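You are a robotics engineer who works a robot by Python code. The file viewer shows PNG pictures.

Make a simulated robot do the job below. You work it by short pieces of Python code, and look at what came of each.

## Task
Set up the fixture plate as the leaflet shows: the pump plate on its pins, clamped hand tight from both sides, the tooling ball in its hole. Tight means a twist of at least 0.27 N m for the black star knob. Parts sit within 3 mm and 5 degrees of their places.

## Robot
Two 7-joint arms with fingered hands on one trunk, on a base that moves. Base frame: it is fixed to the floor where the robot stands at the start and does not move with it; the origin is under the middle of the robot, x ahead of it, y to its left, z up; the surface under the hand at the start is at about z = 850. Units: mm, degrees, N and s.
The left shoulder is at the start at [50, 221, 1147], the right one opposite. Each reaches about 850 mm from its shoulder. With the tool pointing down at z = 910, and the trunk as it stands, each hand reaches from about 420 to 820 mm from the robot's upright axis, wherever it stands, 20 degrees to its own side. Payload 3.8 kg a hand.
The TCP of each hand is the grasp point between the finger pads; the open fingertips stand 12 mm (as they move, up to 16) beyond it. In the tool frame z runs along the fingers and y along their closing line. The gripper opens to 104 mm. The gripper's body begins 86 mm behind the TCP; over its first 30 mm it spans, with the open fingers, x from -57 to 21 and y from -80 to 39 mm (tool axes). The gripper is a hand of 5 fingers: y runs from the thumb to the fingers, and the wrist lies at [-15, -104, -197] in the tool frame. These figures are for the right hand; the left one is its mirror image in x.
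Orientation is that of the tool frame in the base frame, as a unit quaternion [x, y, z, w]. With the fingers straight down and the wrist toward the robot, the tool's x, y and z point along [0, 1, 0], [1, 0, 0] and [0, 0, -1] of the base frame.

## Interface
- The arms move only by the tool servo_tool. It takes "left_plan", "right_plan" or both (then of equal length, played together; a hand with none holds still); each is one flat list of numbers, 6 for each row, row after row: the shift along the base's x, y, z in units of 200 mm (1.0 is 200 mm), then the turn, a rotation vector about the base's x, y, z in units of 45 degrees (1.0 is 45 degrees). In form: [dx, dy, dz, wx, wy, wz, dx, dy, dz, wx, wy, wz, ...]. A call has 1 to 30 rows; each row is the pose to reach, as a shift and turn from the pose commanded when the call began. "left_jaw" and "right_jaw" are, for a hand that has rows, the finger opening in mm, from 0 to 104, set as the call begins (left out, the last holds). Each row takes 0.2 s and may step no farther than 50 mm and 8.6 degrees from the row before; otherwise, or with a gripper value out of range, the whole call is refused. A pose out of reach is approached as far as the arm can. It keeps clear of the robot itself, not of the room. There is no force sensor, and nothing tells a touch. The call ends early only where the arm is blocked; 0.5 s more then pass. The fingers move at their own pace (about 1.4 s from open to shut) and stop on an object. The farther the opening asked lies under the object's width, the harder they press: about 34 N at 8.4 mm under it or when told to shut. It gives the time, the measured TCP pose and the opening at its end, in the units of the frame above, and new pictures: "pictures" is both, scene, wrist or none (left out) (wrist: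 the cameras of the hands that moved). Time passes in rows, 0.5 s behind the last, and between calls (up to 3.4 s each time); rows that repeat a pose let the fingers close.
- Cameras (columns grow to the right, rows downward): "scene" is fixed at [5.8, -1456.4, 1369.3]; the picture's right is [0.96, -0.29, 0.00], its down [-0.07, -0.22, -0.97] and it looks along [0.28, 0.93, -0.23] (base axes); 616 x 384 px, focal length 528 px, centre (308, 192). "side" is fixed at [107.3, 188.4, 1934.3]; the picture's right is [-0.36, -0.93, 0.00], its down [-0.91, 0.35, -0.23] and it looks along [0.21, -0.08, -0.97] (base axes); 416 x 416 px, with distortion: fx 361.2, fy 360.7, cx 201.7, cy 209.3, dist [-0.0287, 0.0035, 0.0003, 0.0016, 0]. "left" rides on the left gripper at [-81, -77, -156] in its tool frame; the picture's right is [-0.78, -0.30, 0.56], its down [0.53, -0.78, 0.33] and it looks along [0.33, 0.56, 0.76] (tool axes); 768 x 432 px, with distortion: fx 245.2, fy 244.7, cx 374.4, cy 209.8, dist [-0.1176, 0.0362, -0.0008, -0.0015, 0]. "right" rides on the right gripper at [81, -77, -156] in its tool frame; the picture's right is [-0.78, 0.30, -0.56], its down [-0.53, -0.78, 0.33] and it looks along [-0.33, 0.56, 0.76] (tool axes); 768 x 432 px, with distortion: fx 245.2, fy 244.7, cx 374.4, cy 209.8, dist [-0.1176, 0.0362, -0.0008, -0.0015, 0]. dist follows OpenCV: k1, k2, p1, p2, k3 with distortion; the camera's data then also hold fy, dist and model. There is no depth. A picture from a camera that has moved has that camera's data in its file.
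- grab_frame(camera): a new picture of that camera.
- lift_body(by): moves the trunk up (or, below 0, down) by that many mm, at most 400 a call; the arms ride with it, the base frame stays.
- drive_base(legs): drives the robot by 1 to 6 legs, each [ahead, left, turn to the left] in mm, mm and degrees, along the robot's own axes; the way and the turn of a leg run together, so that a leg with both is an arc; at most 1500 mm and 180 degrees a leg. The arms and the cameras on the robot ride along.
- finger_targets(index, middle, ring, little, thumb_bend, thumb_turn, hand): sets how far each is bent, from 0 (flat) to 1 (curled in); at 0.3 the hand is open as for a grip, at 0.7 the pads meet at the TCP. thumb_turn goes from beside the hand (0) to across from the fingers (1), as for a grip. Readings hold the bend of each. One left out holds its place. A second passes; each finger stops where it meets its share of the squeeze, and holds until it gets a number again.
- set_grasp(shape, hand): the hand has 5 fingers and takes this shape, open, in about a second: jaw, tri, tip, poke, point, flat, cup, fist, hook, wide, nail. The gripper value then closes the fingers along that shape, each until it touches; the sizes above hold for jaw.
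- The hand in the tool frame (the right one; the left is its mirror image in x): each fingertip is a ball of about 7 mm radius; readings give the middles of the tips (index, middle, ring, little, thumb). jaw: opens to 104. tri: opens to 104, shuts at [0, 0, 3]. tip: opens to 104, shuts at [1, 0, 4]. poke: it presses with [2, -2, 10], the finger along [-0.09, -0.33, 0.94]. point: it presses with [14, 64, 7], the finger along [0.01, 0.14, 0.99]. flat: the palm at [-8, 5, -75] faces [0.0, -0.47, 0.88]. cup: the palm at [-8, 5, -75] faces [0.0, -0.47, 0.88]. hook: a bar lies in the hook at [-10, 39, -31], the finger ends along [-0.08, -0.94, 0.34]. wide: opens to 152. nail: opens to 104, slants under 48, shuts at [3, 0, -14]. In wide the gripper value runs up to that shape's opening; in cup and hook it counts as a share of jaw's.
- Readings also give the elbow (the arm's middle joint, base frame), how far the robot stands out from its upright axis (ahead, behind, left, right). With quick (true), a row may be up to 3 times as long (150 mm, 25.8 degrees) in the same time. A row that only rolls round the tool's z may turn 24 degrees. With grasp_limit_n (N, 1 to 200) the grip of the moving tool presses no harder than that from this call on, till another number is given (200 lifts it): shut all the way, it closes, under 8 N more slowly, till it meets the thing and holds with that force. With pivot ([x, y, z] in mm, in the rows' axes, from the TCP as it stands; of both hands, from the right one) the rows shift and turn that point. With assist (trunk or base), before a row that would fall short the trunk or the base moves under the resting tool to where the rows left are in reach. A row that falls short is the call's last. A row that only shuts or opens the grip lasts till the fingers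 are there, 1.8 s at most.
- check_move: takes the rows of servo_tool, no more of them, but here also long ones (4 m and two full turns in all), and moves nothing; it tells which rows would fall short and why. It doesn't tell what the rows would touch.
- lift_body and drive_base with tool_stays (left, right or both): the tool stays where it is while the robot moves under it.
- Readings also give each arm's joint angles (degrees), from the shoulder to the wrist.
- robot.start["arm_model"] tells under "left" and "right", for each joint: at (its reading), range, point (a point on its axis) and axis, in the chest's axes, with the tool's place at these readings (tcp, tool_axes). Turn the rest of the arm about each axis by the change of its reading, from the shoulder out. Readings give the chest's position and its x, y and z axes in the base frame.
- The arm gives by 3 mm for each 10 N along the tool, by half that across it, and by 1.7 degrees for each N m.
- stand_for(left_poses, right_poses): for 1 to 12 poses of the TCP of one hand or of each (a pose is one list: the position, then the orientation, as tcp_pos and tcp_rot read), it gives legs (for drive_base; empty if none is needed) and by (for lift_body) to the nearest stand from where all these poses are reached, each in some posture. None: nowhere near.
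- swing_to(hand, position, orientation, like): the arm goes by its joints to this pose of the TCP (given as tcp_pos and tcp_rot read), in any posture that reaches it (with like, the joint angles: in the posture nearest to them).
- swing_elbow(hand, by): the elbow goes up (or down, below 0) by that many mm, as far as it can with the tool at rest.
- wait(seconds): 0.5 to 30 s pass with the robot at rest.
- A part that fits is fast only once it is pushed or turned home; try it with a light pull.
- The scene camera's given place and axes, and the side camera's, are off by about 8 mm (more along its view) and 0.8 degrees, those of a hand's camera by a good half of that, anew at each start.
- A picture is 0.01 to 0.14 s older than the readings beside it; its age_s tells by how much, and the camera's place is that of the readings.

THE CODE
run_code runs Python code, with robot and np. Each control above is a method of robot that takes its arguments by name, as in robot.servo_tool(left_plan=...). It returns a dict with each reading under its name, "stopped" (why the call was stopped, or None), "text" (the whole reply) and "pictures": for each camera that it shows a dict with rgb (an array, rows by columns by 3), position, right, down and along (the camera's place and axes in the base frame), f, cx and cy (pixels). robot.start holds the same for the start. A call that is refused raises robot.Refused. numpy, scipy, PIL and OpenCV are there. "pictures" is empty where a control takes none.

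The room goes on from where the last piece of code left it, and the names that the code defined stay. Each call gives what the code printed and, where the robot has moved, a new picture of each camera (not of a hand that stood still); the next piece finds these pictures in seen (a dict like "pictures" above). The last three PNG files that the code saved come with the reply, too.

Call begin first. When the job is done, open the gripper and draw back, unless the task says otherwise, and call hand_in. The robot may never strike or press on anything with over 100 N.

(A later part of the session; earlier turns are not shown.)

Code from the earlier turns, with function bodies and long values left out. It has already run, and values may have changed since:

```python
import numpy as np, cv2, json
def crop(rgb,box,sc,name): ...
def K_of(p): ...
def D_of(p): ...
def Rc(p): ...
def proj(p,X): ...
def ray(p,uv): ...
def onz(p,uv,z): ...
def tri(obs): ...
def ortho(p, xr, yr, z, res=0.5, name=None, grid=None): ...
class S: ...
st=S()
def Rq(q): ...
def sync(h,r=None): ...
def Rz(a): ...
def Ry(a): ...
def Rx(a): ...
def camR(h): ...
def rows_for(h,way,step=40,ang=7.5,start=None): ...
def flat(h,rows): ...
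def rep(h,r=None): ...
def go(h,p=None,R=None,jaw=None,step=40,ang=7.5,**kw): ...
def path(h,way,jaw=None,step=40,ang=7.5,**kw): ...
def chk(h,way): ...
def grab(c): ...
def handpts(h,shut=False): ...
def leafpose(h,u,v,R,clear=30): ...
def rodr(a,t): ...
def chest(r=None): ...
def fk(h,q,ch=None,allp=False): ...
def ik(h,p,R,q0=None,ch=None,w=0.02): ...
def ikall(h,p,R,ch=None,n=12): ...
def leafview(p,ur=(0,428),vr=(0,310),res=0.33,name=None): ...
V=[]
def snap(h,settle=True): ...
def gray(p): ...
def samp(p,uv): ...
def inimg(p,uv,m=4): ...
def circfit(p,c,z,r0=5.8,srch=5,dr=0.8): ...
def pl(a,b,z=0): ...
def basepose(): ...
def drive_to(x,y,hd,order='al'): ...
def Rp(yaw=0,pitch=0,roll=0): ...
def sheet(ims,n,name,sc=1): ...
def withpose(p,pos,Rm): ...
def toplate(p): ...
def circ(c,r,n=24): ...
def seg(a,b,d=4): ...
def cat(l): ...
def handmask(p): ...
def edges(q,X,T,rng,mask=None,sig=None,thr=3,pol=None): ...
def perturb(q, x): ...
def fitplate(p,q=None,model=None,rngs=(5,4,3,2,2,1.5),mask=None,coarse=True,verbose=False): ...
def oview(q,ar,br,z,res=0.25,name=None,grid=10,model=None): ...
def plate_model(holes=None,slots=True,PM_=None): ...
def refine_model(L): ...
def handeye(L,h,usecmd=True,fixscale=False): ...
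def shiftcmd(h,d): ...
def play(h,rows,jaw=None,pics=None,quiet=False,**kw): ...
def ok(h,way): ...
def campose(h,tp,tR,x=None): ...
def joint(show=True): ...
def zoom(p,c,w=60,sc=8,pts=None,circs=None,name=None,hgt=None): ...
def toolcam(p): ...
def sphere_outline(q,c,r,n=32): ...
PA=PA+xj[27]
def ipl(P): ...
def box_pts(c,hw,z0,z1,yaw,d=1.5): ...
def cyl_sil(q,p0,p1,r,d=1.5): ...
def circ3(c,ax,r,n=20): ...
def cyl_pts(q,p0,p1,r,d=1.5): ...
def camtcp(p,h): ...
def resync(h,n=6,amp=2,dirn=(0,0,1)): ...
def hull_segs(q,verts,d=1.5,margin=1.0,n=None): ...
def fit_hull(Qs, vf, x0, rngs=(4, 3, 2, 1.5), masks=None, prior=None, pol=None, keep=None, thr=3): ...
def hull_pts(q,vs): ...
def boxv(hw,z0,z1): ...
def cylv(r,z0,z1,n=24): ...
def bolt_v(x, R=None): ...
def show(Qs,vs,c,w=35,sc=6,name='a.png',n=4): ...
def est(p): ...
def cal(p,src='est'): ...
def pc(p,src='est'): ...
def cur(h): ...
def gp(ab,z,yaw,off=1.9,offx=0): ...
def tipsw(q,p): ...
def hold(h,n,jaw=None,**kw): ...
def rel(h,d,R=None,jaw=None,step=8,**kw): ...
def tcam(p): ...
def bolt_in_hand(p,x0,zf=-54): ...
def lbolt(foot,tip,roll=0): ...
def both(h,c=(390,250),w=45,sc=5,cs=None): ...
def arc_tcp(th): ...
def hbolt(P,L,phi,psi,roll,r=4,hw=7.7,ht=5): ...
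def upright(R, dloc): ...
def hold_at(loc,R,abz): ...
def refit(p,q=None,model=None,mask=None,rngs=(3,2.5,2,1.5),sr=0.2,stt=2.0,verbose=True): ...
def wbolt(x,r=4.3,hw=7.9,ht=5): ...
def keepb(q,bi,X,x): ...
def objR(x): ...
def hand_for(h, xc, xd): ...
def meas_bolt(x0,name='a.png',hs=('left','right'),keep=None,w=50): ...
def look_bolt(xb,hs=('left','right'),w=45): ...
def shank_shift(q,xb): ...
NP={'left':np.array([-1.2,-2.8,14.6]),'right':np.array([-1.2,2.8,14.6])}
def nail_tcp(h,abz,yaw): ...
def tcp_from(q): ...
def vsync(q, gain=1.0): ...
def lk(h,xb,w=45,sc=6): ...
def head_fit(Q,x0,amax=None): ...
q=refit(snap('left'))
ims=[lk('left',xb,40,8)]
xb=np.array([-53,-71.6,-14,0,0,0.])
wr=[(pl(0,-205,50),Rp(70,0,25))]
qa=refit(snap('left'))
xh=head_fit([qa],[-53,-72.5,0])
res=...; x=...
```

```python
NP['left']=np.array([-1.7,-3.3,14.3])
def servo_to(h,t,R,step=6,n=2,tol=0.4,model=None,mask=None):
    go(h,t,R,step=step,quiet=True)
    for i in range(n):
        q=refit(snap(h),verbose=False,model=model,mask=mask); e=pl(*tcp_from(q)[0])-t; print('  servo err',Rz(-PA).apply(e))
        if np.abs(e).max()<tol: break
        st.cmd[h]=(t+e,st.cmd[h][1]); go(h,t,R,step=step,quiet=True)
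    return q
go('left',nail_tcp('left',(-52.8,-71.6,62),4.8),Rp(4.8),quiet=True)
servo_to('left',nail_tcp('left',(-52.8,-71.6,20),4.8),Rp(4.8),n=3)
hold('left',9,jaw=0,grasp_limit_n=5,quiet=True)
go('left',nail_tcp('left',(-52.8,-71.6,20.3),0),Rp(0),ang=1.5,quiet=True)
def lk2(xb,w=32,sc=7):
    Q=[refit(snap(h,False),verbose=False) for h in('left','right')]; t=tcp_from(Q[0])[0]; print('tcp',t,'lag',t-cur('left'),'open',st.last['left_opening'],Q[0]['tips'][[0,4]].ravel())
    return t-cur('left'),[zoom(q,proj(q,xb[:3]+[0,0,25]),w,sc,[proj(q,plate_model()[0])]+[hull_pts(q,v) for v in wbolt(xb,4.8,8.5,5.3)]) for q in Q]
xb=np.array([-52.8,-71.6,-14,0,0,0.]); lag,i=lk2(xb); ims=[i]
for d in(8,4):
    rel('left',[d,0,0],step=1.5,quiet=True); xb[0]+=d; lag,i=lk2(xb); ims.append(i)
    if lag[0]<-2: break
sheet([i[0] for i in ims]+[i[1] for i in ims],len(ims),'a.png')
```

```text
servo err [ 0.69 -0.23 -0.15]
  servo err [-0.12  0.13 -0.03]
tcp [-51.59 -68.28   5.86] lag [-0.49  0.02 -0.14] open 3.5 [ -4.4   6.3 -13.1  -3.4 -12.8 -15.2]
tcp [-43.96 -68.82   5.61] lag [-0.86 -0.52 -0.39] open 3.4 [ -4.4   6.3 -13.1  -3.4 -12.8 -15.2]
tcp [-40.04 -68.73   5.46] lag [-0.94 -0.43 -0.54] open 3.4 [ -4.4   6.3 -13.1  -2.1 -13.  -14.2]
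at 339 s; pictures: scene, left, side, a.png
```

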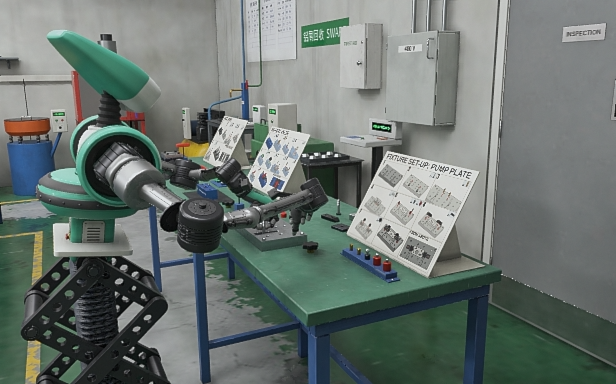

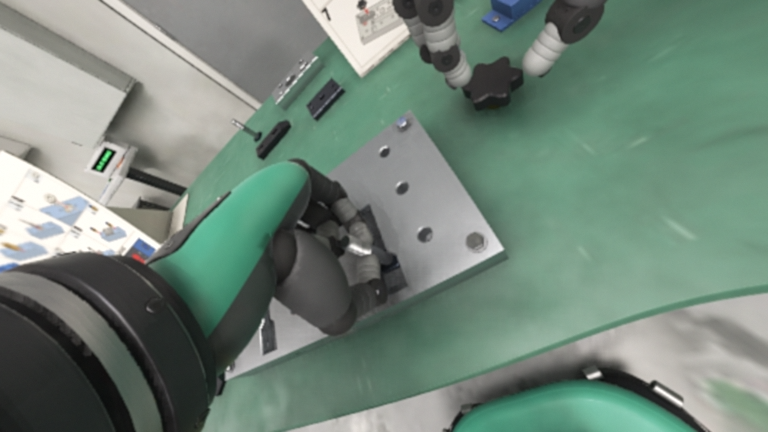

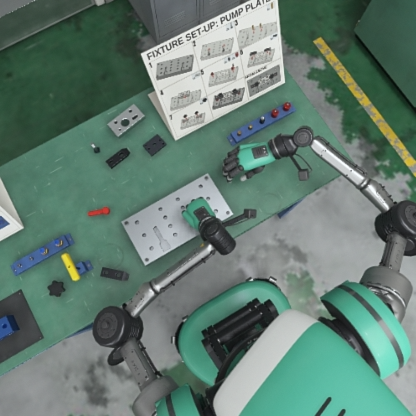

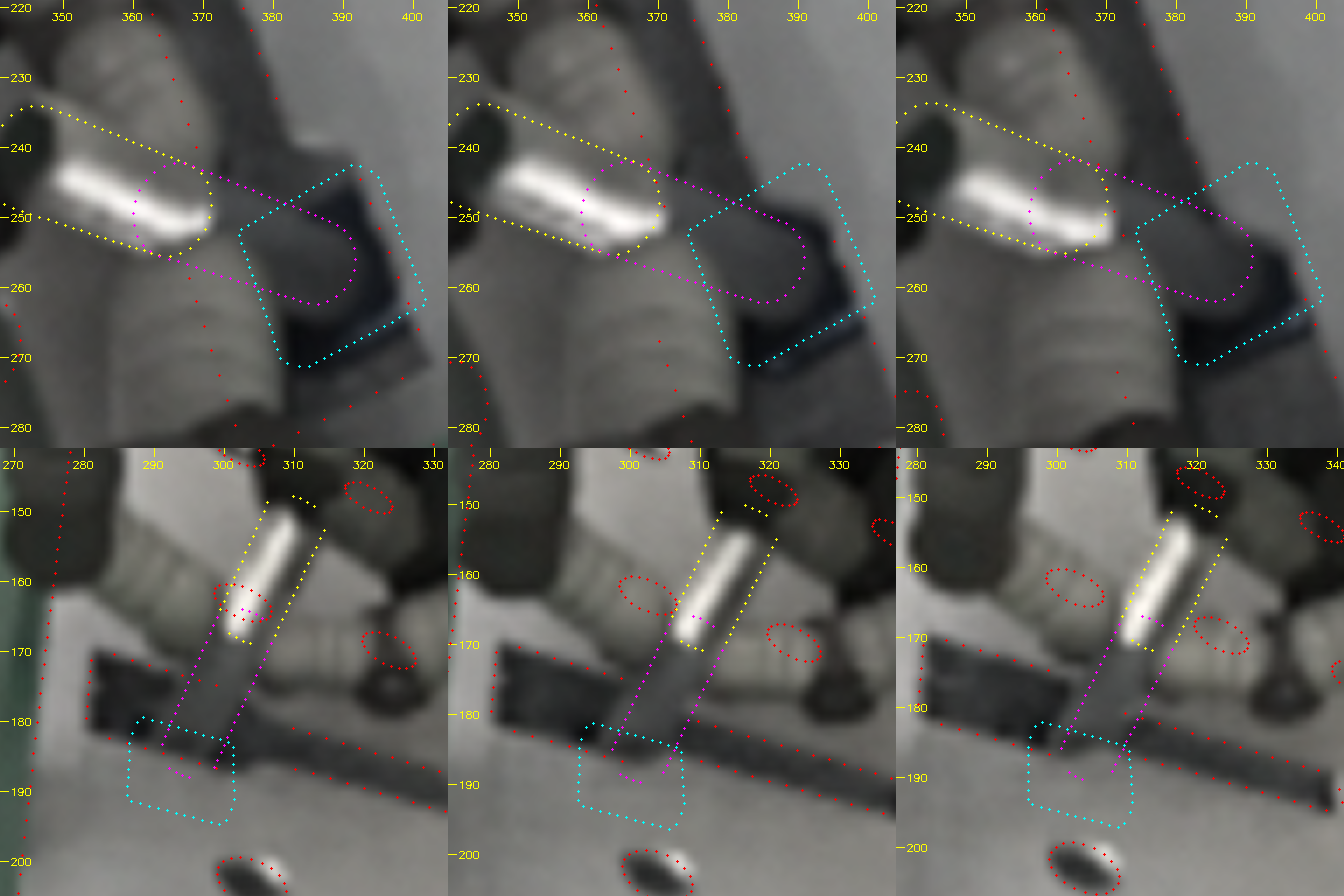

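```python
ims=[]
for d in(4,4,6,8,8,8):
    rel('left',[d,0.05,0],step=1.5,quiet=True); xb[0]+=d; lag,i=lk2(xb); ims.append(i)
    if lag[0]<-2: break
ims=[ims[0],ims[len(ims)//2],ims[-1]]; print(xb)
sheet([i[0] for i in ims]+[i[1] for i in ims],len(ims),'a.png')
```

```text
tcp [-35.54 -68.26   5.76] lag [-0.44 -0.01 -0.24] open 3.7 [ -4.4   6.3 -13.1  -2.1 -13.  -14.2]
tcp [-33.22 -68.14   5.56] lag [-2.12  0.06 -0.44] open 3.7 [ -4.4   6.3 -13.1  -2.1 -13.  -14.2]
[-32.8 -71.6 -14.    0.    0.    0. ]
at 341 s; pictures: scene, left, side, a.png
```

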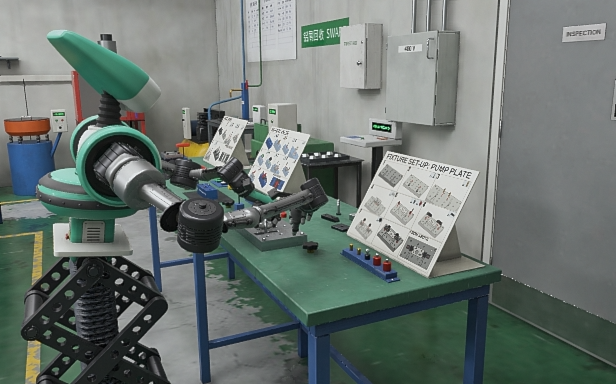

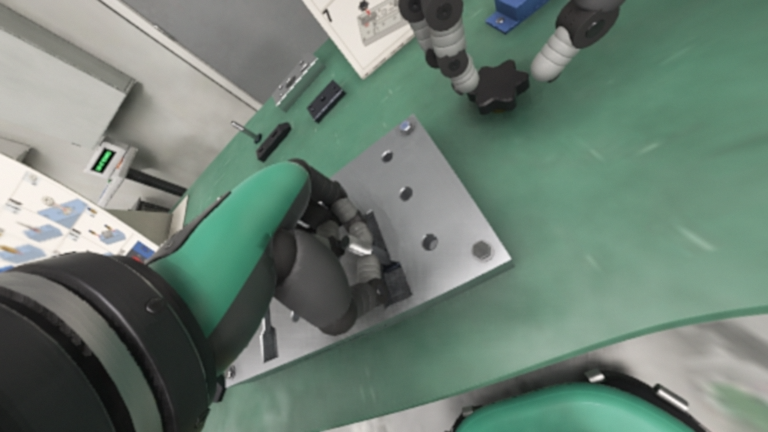

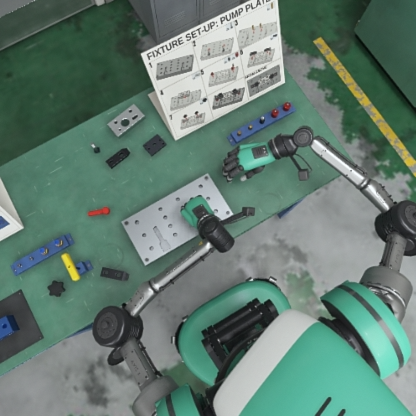

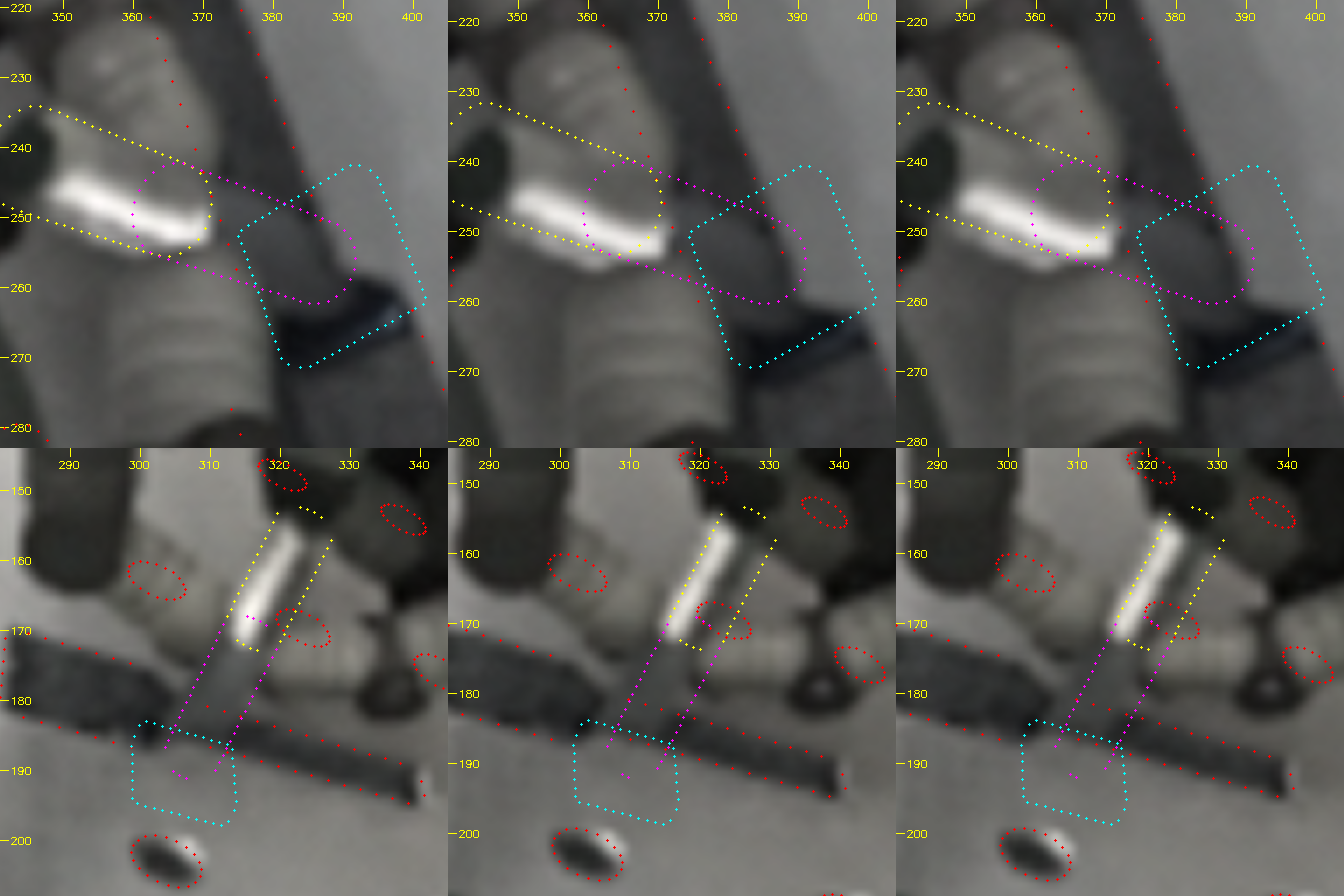

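```python
ims=[]
for d in(4,5,6,6,6,4):
    rel('left',[d,0,0],step=1.5,quiet=True); xb[0]+=d; lag,i=lk2(xb); ims.append(i)
    if lag[0]<-3.2 or st.last['left_fingertips'][4][1]<-14.6: break
ims=[ims[0],ims[len(ims)//2],ims[-1]]; print(xb)
sheet([i[0] for i in ims]+[i[1] for i in ims],len(ims),'a.png')
```

```text
tcp [-29.48 -68.52   5.48] lag [-2.38 -0.32 -0.52] open 3.7 [ -4.4   6.3 -13.1  -2.1 -13.  -14.2]
tcp [-24.86 -68.7    5.86] lag [-2.76 -0.5  -0.14] open 3.5 [ -4.4   6.3 -13.1  -2.1 -13.  -14.2]
tcp [-22.48 -68.57   6.88] lag [-6.38 -0.37  0.88] open 3.6 [ -4.7   5.6 -13.7  -2.1 -15.4 -14.4]
[-17.8 -71.6 -14.    0.    0.    0. ]
at 344 s; pictures: scene, left, side, a.png
```

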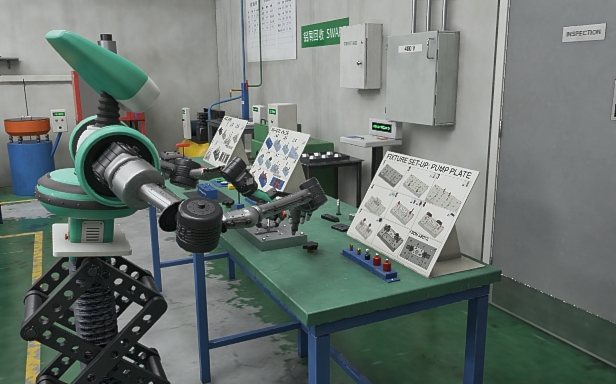

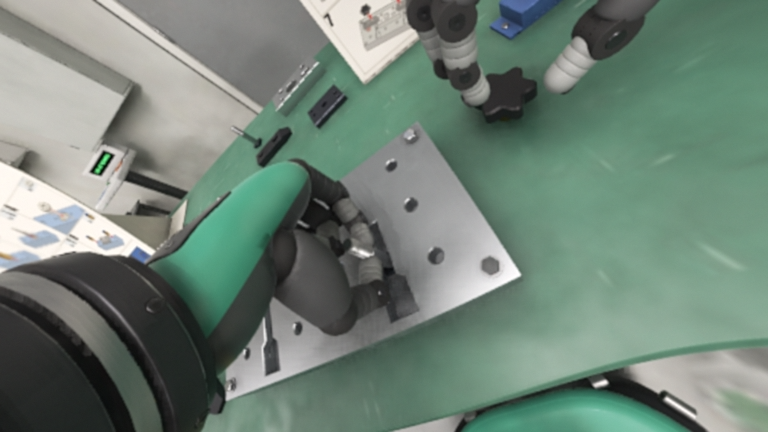

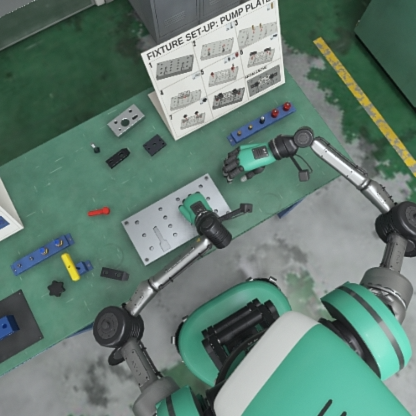

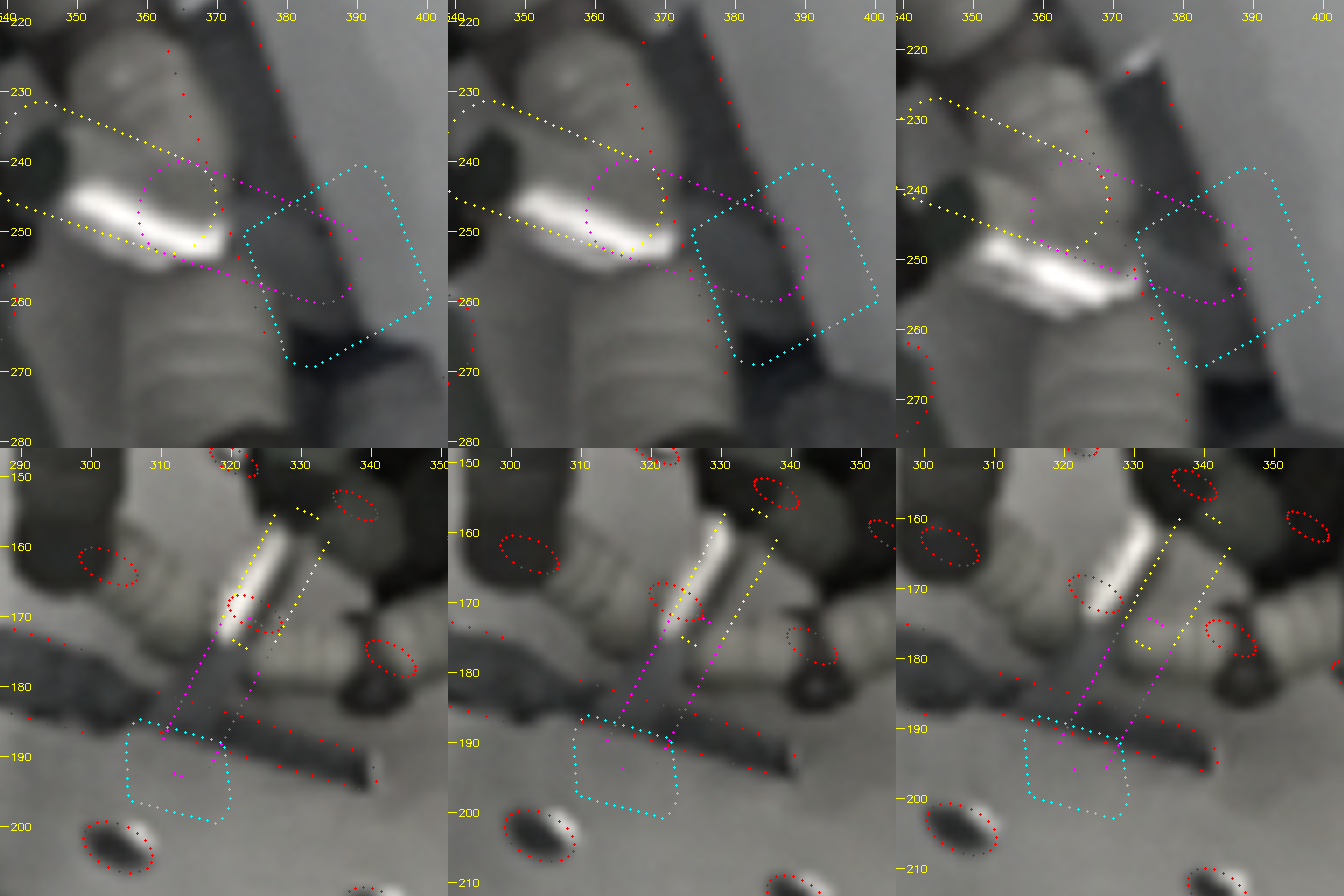

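```python
rel('left',[-7,0,0],step=2,quiet=True)
xb[0]=-27; lag,i=lk2(xb); ims=[i]
t_,_=tcp_from(refit(V[-2],verbose=False)); st.cmd['left']=(pl(*t_),st.cmd['left'][1])
def pinch_pose(abz,pitch,yaw=0,h='left'):
    M=Ry(pitch)*Rz(yaw); return pl(*(np.array(abz,float)-M.apply(NP[h]))),Rp(yaw,pitch)
P=t_+NP['left']; print(P); P[1]=-71.6; P[2]=20.2
path('left',[pinch_pose(P,-8)],ang=2,quiet=True)
lag,i=lk2(xb); ims.append(i)
for k in range(2):
    path('left',[pinch_pose(P+[d,0,0],-8)+(2,) for d in(3,2,5,4,7,6)],quiet=True); P[0]+=6; xb[0]=P[0]
    lag,i=lk2(xb); ims.append(i)
    if lag[0]<-2.5: break
sheet([i[0] for i in ims]+[i[1] for i in ims],len(ims),'a.png',0.8)
```

```text
tcp [-24.2  -68.12   6.98] lag [-1.1   0.08  0.98] open 3.4 [ -4.4   6.5 -13.1  -3.  -13.  -15.6]
[-25.9  -71.42  21.28]
tcp [-22.79 -68.83   6.56] lag [-0.57 -0.53  0.29] open 3.8 [ -4.4   8.8 -12.8  -3.  -13.  -15.6]
tcp [-16.11 -67.75   6.18] lag [ 0.12  0.55 -0.1 ] open 4.0 [ -4.4   8.8 -12.8  -3.  -13.  -15.6]
tcp [-10.91 -69.06   6.6 ] lag [-0.68 -0.76  0.33] open 3.9 [ -4.4   8.8 -12.8  -3.  -13.  -15.6]
at 351 s; pictures: scene, left, side, a.png
```

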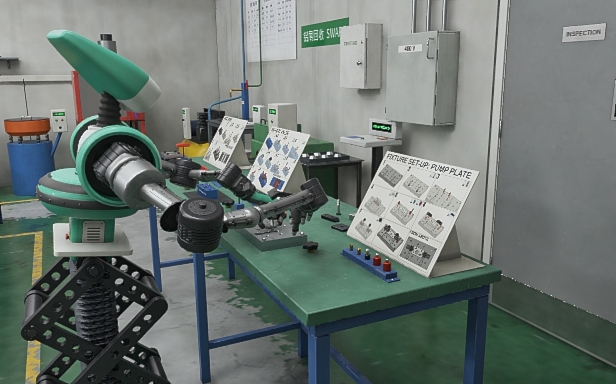

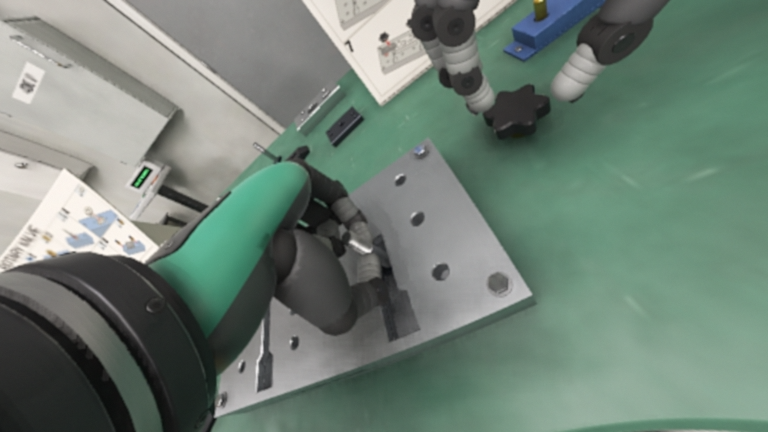

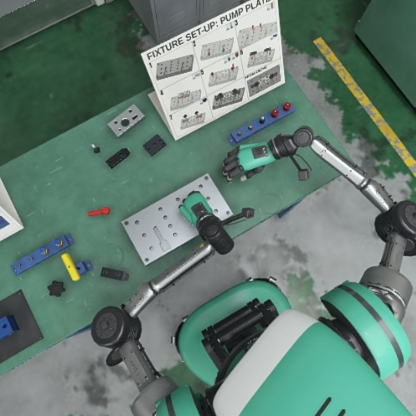

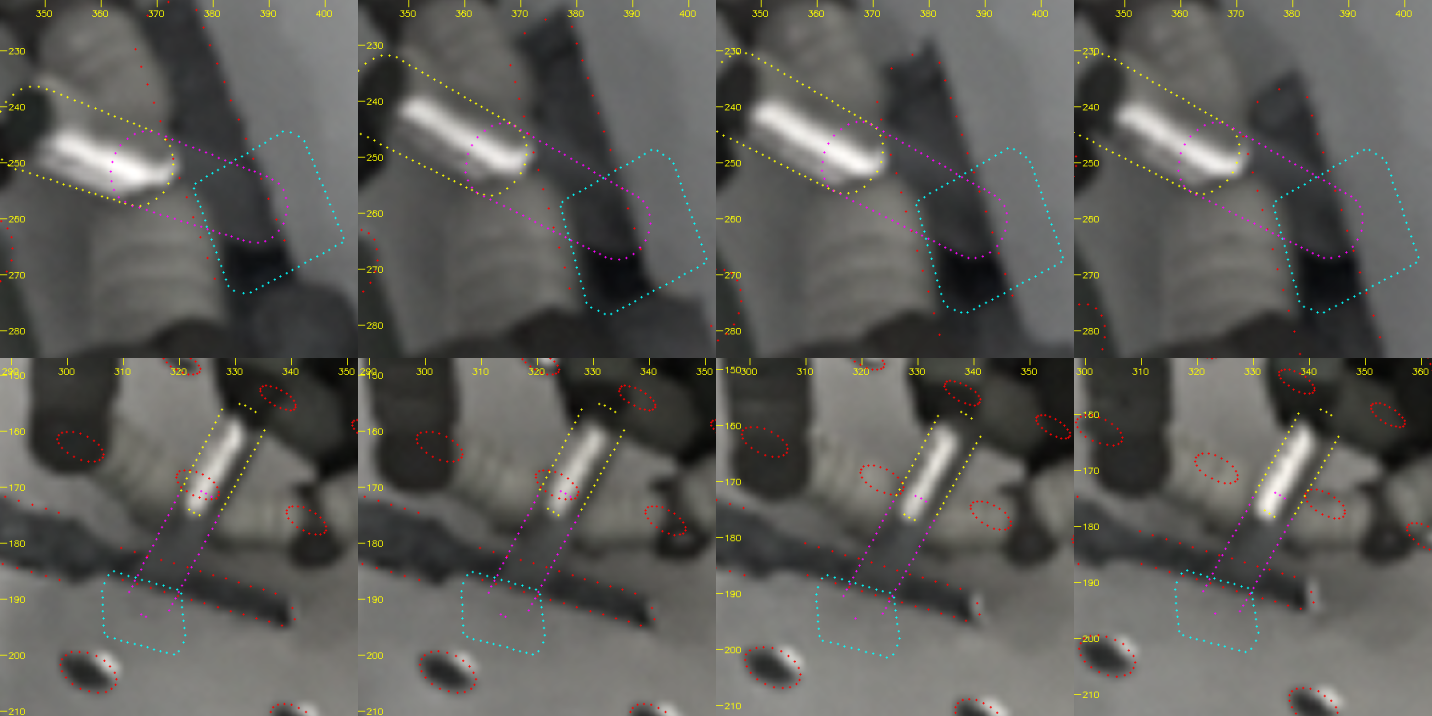

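```python
ims=[]
for n in(6,5,3.5):
    path('left',[pinch_pose(P+[d*n/6,0,0],-8)+(2,) for d in(3,2,5,4,6)],quiet=True); P[0]+=n; xb[0]=P[0]
    lag,i=lk2(xb); ims.append(i)
    if lag[0]<-2.5: break
hold('left',4,jaw=26,quiet=True); lag,i=lk2(xb); ims.append(i); print(P)
sheet([i[0] for i in ims]+[i[1] for i in ims],len(ims),'a.png',0.8)
```

```text
tcp [ -4.09 -67.8    5.95] lag [ 0.14  0.5  -0.32] open 4.0 [ -4.4   8.8 -12.8  -3.  -13.  -15.6]
tcp [  0.43 -68.3    5.94] lag [-0.34  0.   -0.34] open 3.9 [ -4.4   8.8 -12.8  -2.  -12.2 -14.7]
tcp [  4.17 -68.29   6.26] lag [-0.1   0.01 -0.02] open 3.9 [ -4.4   8.8 -12.8  -3.8 -13.2 -14.7]
tcp [  5.32 -68.03   5.57] lag [ 1.04  0.27 -0.71] open 25.1 [ -2.6  20.3 -13.6  -2.3 -20.4 -15.1]
[  0.6 -71.6  20.2]
at 358 s; pictures: scene, left, side, a.png
```

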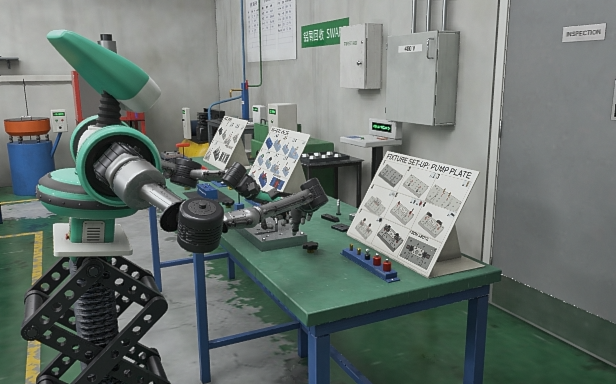

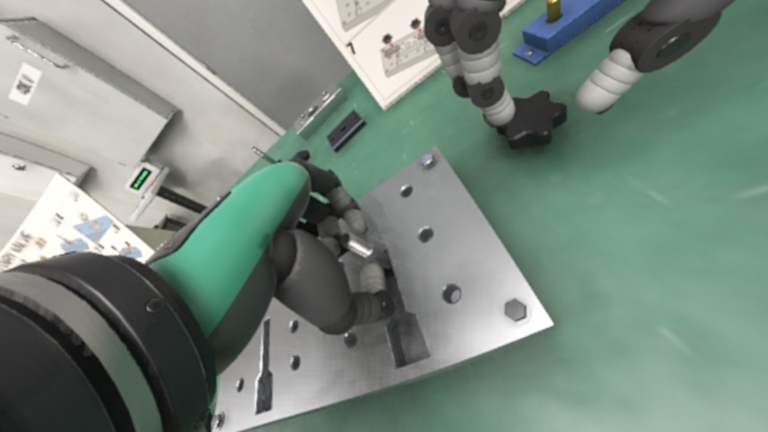

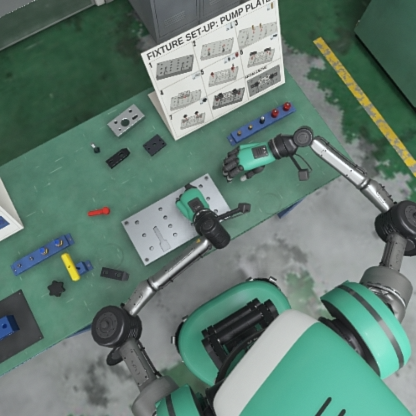

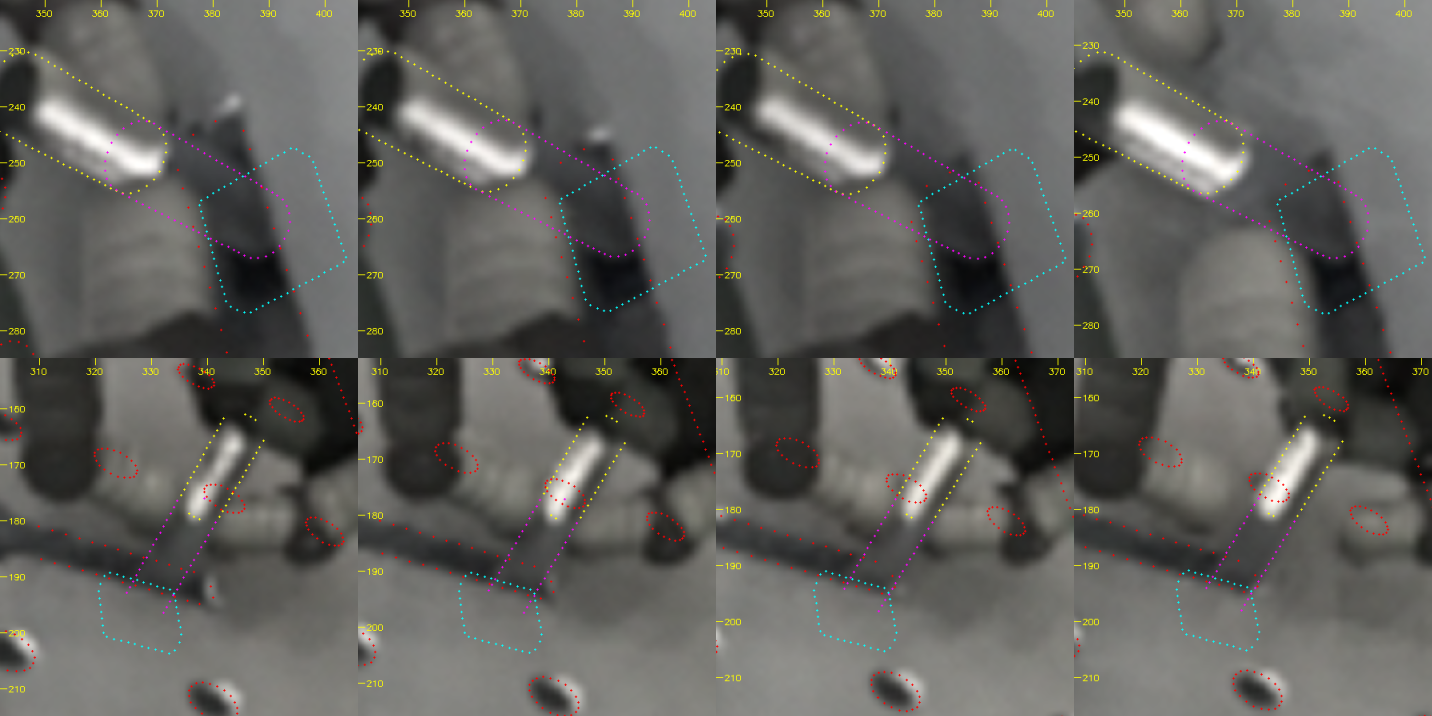

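```python
rel('left',[0,0,45],step=6,quiet=True)
path('right',[(pl(-20,-260,130),Rp(40)),(pl(-90,-330,170),Rp(10))],quiet=True)
go('left',pl(20,20,100),Rp(-10),quiet=True); qa=refit(snap('left'))
go('left',pl(140,110,110),Rp(-14),quiet=True)
t=pl(-378,0); drive_to(t[0],t[1],basepose()[2],'a')
way=[(nail_tcp('left',(326,110,55),-14),Rp(-14))]
if ok('left',way+[(nail_tcp('left',(326,110,2),-14),Rp(-14))]):
    path('left',way); resync('left',8)
    p=snap('left'); q=pc(p,'cmd')
    def bfit(q,x0):
        x,res=fit_hull([q],lambda x:wbolt([x[0],x[1],-32,x[2],0,0],4.8,8.4,5.3)[:1],x0,pol=1,keep=lambda q,bi,X,x:keepb(q,0,X,[x[0],x[1],-32])); print('bolt',x,round(res,2)); return x
    x=bfit(q,[326.5,110,-14])
    sheet([show([q],wbolt([x[0],x[1],-32,x[2],0,0],4.8,8.4,5.3),[x[0],x[1],0],40,8,None)[0],zoom(qa,proj(qa,[0,-71.6,20]),40,8,[hull_pts(qa,v) for v in wbolt([0,-71.6,-14,0,0,0],4.8,8.4,5.3)[1:]])],2,'a.png')
```

```text
left plate refit [ 0.6   1.08 -1.43  0.15 -0.01  0.03] res 0.23 n 535
left t=368 pos [590.8 334.9 986.2] err [ 5.1 -0.7 -5.6] rot err [0.  0.3 0.3] open 25.1 stopped None
right t=368 pos [ 441.6 -136.5 1049.3] err [ 4.7  1.6 -2.5] rot err [-0.   0.6  0.2] open 29.4 stopped None
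base [-36.2 113.5   9.7] None
left t=369 pos [653.5 338.3 915.9] err [ 6.7 -5.5 -6.6] rot err [0.  0.5 0.2] open 25.1 stopped None
clock: 369.4
left_tcp_pos: [653.5, 338.3, 915.9]
left_tcp_rot: [0.732, 0.681, -0.003, -0.003]
left_opening: 25.1
left_shape: nail
left_bend: [0.71, 0.93, 0.95, 0.96, 0.5, 1.0]
left_fingertips: [[-2.6, 20.3, -13.6], [8.2, -3.4, -46.7], [25.2, -6.6, -55.6], [36.1, -7.7, -62.0], [-2.3, -20.4, -15.1]]
l
Traceback (most recent call last):
  File "code71", line 9, in <module>
    path('left',way); resync('left',8)
    ~~~~^^^^^^^^^^^^
  File "code3", line 55, in path
    return play(h,rows_for(h,way,step,ang),jaw,**kw)
  File "code20", line 12, in play
    rep(h); print(r['text'][:300]); raise RuntimeError('stopped or short')
                                    ^^^^^^^^^^^^^^^^^^^^^^^^^^^^^^^^^^^^^^
RuntimeError: stopped or short
at 369 s; pictures: scene, right, left, side
```

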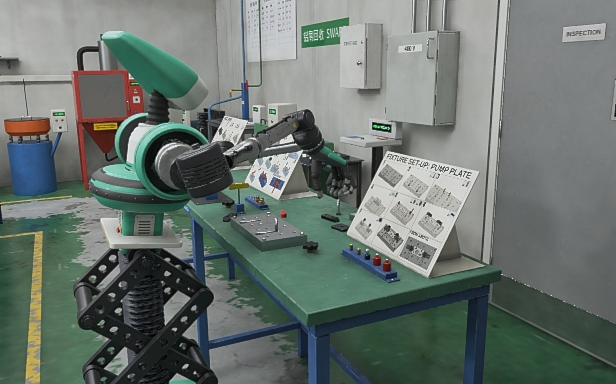

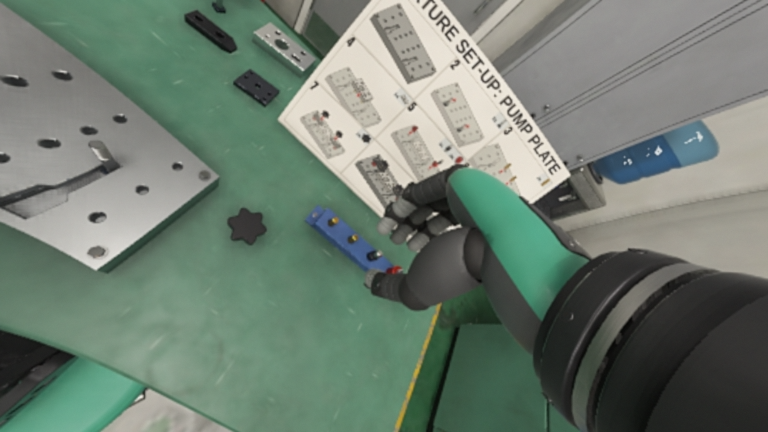

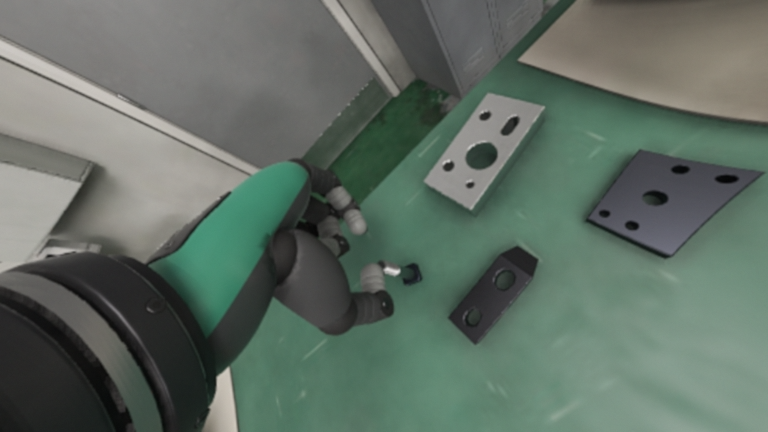

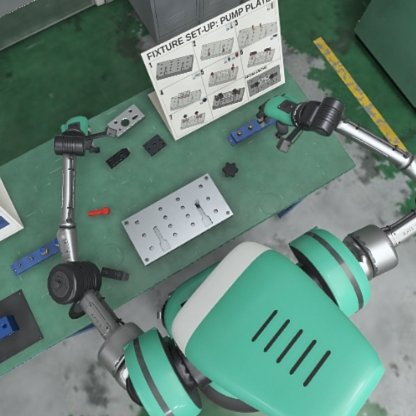

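```python
sync('left'); resync('left',6)
_drive=drive_to
def drive_to(x,y,hd,order='al'):
    r=_drive(x,y,hd,order)
    if r:
        r=robot.wait(seconds=0.5); st.last=r; sync('left'); sync('right')
    return r
sync('right')
go('left',nail_tcp('left',(326,110,50),-14),Rp(-14)); resync('left',6)
p=snap('left'); q=pc(p,'cmd')
def bfit(q,x0):
    x,res=fit_hull([q],lambda x:wbolt([x[0],x[1],-32,x[2],0,0],4.8,8.4,5.3)[:1],x0,pol=1,keep=lambda q,bi,X,x:keepb(q,0,X,[x[0],x[1],-32])); print('bolt',x,round(res,2)); return x
x=bfit(q,[326.5,110,-14])
sheet([show([q],wbolt([x[0],x[1],-32,x[2],0,0],4.8,8.4,5.3),[x[0],x[1],0],40,8,None)[0],zoom(qa,proj(qa,[0,-71.6,20]),40,8,[hull_pts(qa,v) for v in wbolt([0,-71.6,-14,0,0,0],4.8,8.4,5.3)[1:]])],2,'a.png')
```

```text
resync left [-1.91  2.91  1.58 -0.11  0.03 -0.02] sd [0.78 0.91 0.58 0.06 0.06 0.04]
left t=374 pos [647.1 345.6 917.3] err [ 0.3  1.8 -0.2] rot err [ 0.3 -0.5  0.1] open 25.1 stopped None
resync left [-1.2   1.53 -0.52  0.16 -0.33  0.19] sd [0.72 0.46 0.73 0.02 0.05 0.04]
bolt [326.01 110.64 -17.38] 0.19
at 378 s; pictures: scene, left, side, a.png
```

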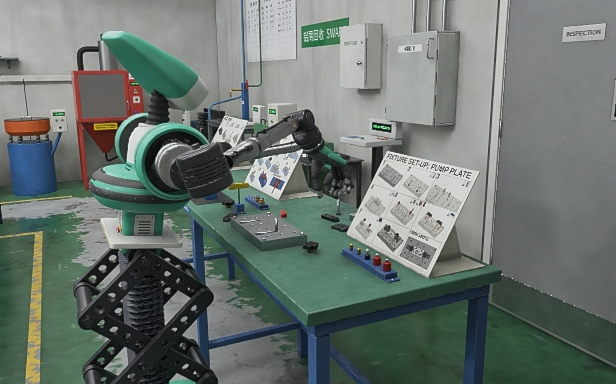

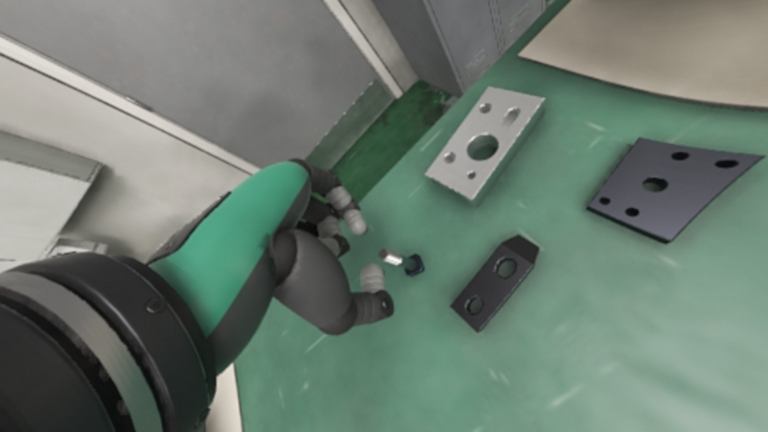

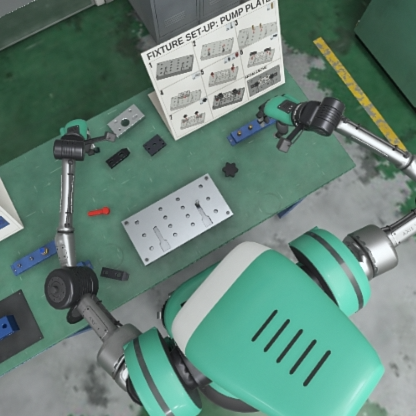

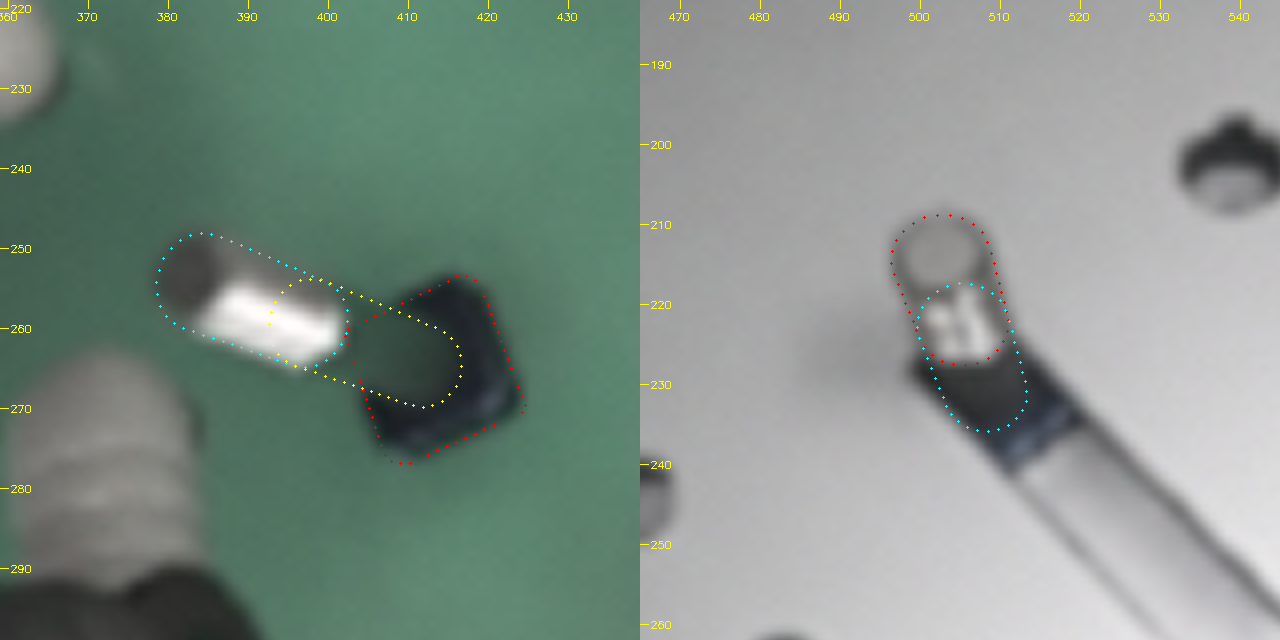

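```python
def in_hand_bolt(p,x0,zf=-19.7):
    q=tcam(p); x,res=fit_hull([q],lambda x:wbolt([x[0],x[1],zf,x[2],0,0],4.8,8.4,5.3)[:1],x0,rngs=(3,2,1.5),pol=1,keep=lambda q,bi,X,x:keepb(q,0,X,[x[0],x[1],zf])&(proj(q,X)[:,0]>384))
    print('in hand',x,round(res,2),'open',st.last['left_opening'],p['tips'][[0,4]].ravel()); return x,zoom(q,(375,250),35,6,[hull_pts(q,v) for v in wbolt([x[0],x[1],zf,x[2],0,0],4.8,8.4,5.3)])
go('left',nail_tcp('left',(326,110.6,45),-17),Rp(-17),quiet=True)
go('left',nail_tcp('left',(326,110.6,2),-17),Rp(-17),step=6)
resync('left',6,1.5)
go('left',nail_tcp('left',(326,110.6,2),-17),Rp(-17),step=6,quiet=True)
ims=[]
for k in range(3):
    x,i=in_hand_bolt(snap('left'),[-1.7,-3.3,0]); ims.append(i)
    e=x[:2]-NP['left'][:2]
    if abs(e[1])<0.3 and abs(e[0])<0.7: break
    rel('left',Rz(-17).apply([e[0],e[1],0]),quiet=True)
sheet(ims,len(ims),'a.png')
```

```text
left t=380 pos [648.2 343.4 868.3] err [ 1.4 -0.9 -1.2] rot err [-0.3 -0.2  0.3] open 25.1 stopped None
resync left [ 0.17  0.45  1.05 -0.04  0.23  0.12] sd [1.   0.54 1.11 0.05 0.06 0.06]
in hand [-1.54 -3.77 -0.08] 0.15 open 25.1 [ -2.6  20.3 -13.6  -2.3 -20.4 -15.1]
in hand [-1.86 -3.07  0.1 ] 0.18 open 25.1 [ -2.6  20.3 -13.6  -2.3 -20.4 -15.1]
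at 386 s; pictures: scene, left, side, a.png
```

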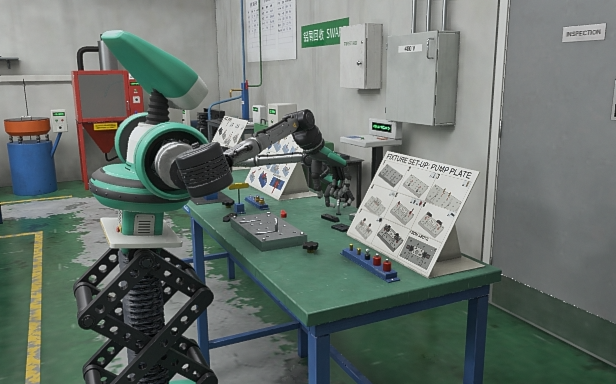

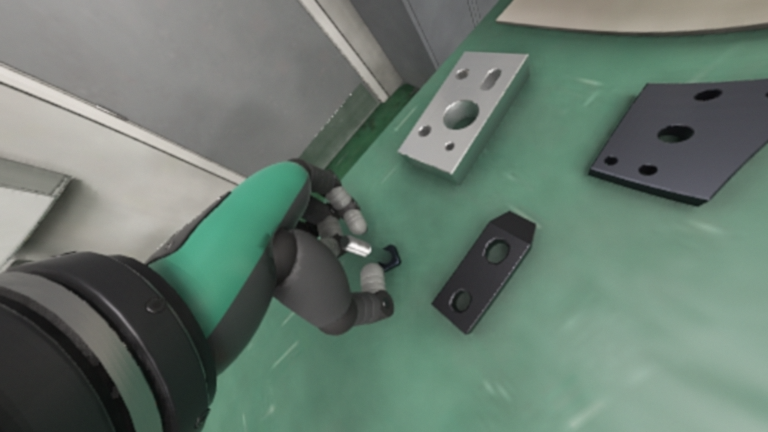

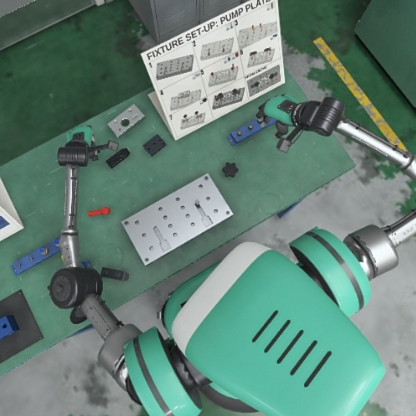

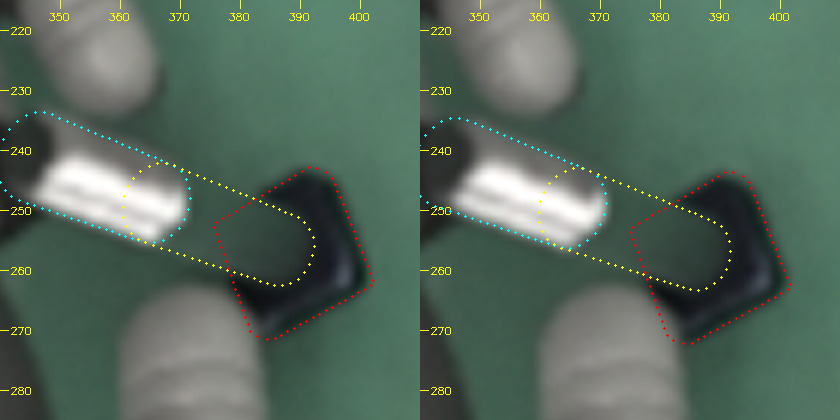

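```python
hold('left',9,jaw=0,grasp_limit_n=4,quiet=True)
ims=[]
x,i=in_hand_bolt(snap('left',False),x); ims.append(i)
rel('left',[0,0,2.5],step=1.3,quiet=True)
x,i=in_hand_bolt(snap('left',False),x); ims.append(i)
st.last=robot.wait(seconds=1.5)
x,i=in_hand_bolt(snap('left',False),x); ims.append(i)
sheet(ims,len(ims),'a.png')
```

```text
in hand [-3.36 -3.08  0.63] 0.15 open 4.4 [ -3.4   8.1 -13.2  -3.  -12.8 -14.4]
in hand [-3.37 -2.93  0.61] 0.15 open 4.4 [ -3.4   8.1 -13.2  -3.  -12.8 -14.4]
in hand [-3.42 -2.92  0.69] 0.16 open 4.4 [ -3.4   8.1 -13.2  -3.  -12.8 -14.4]
at 391 s; pictures: scene, left, side, a.png
```

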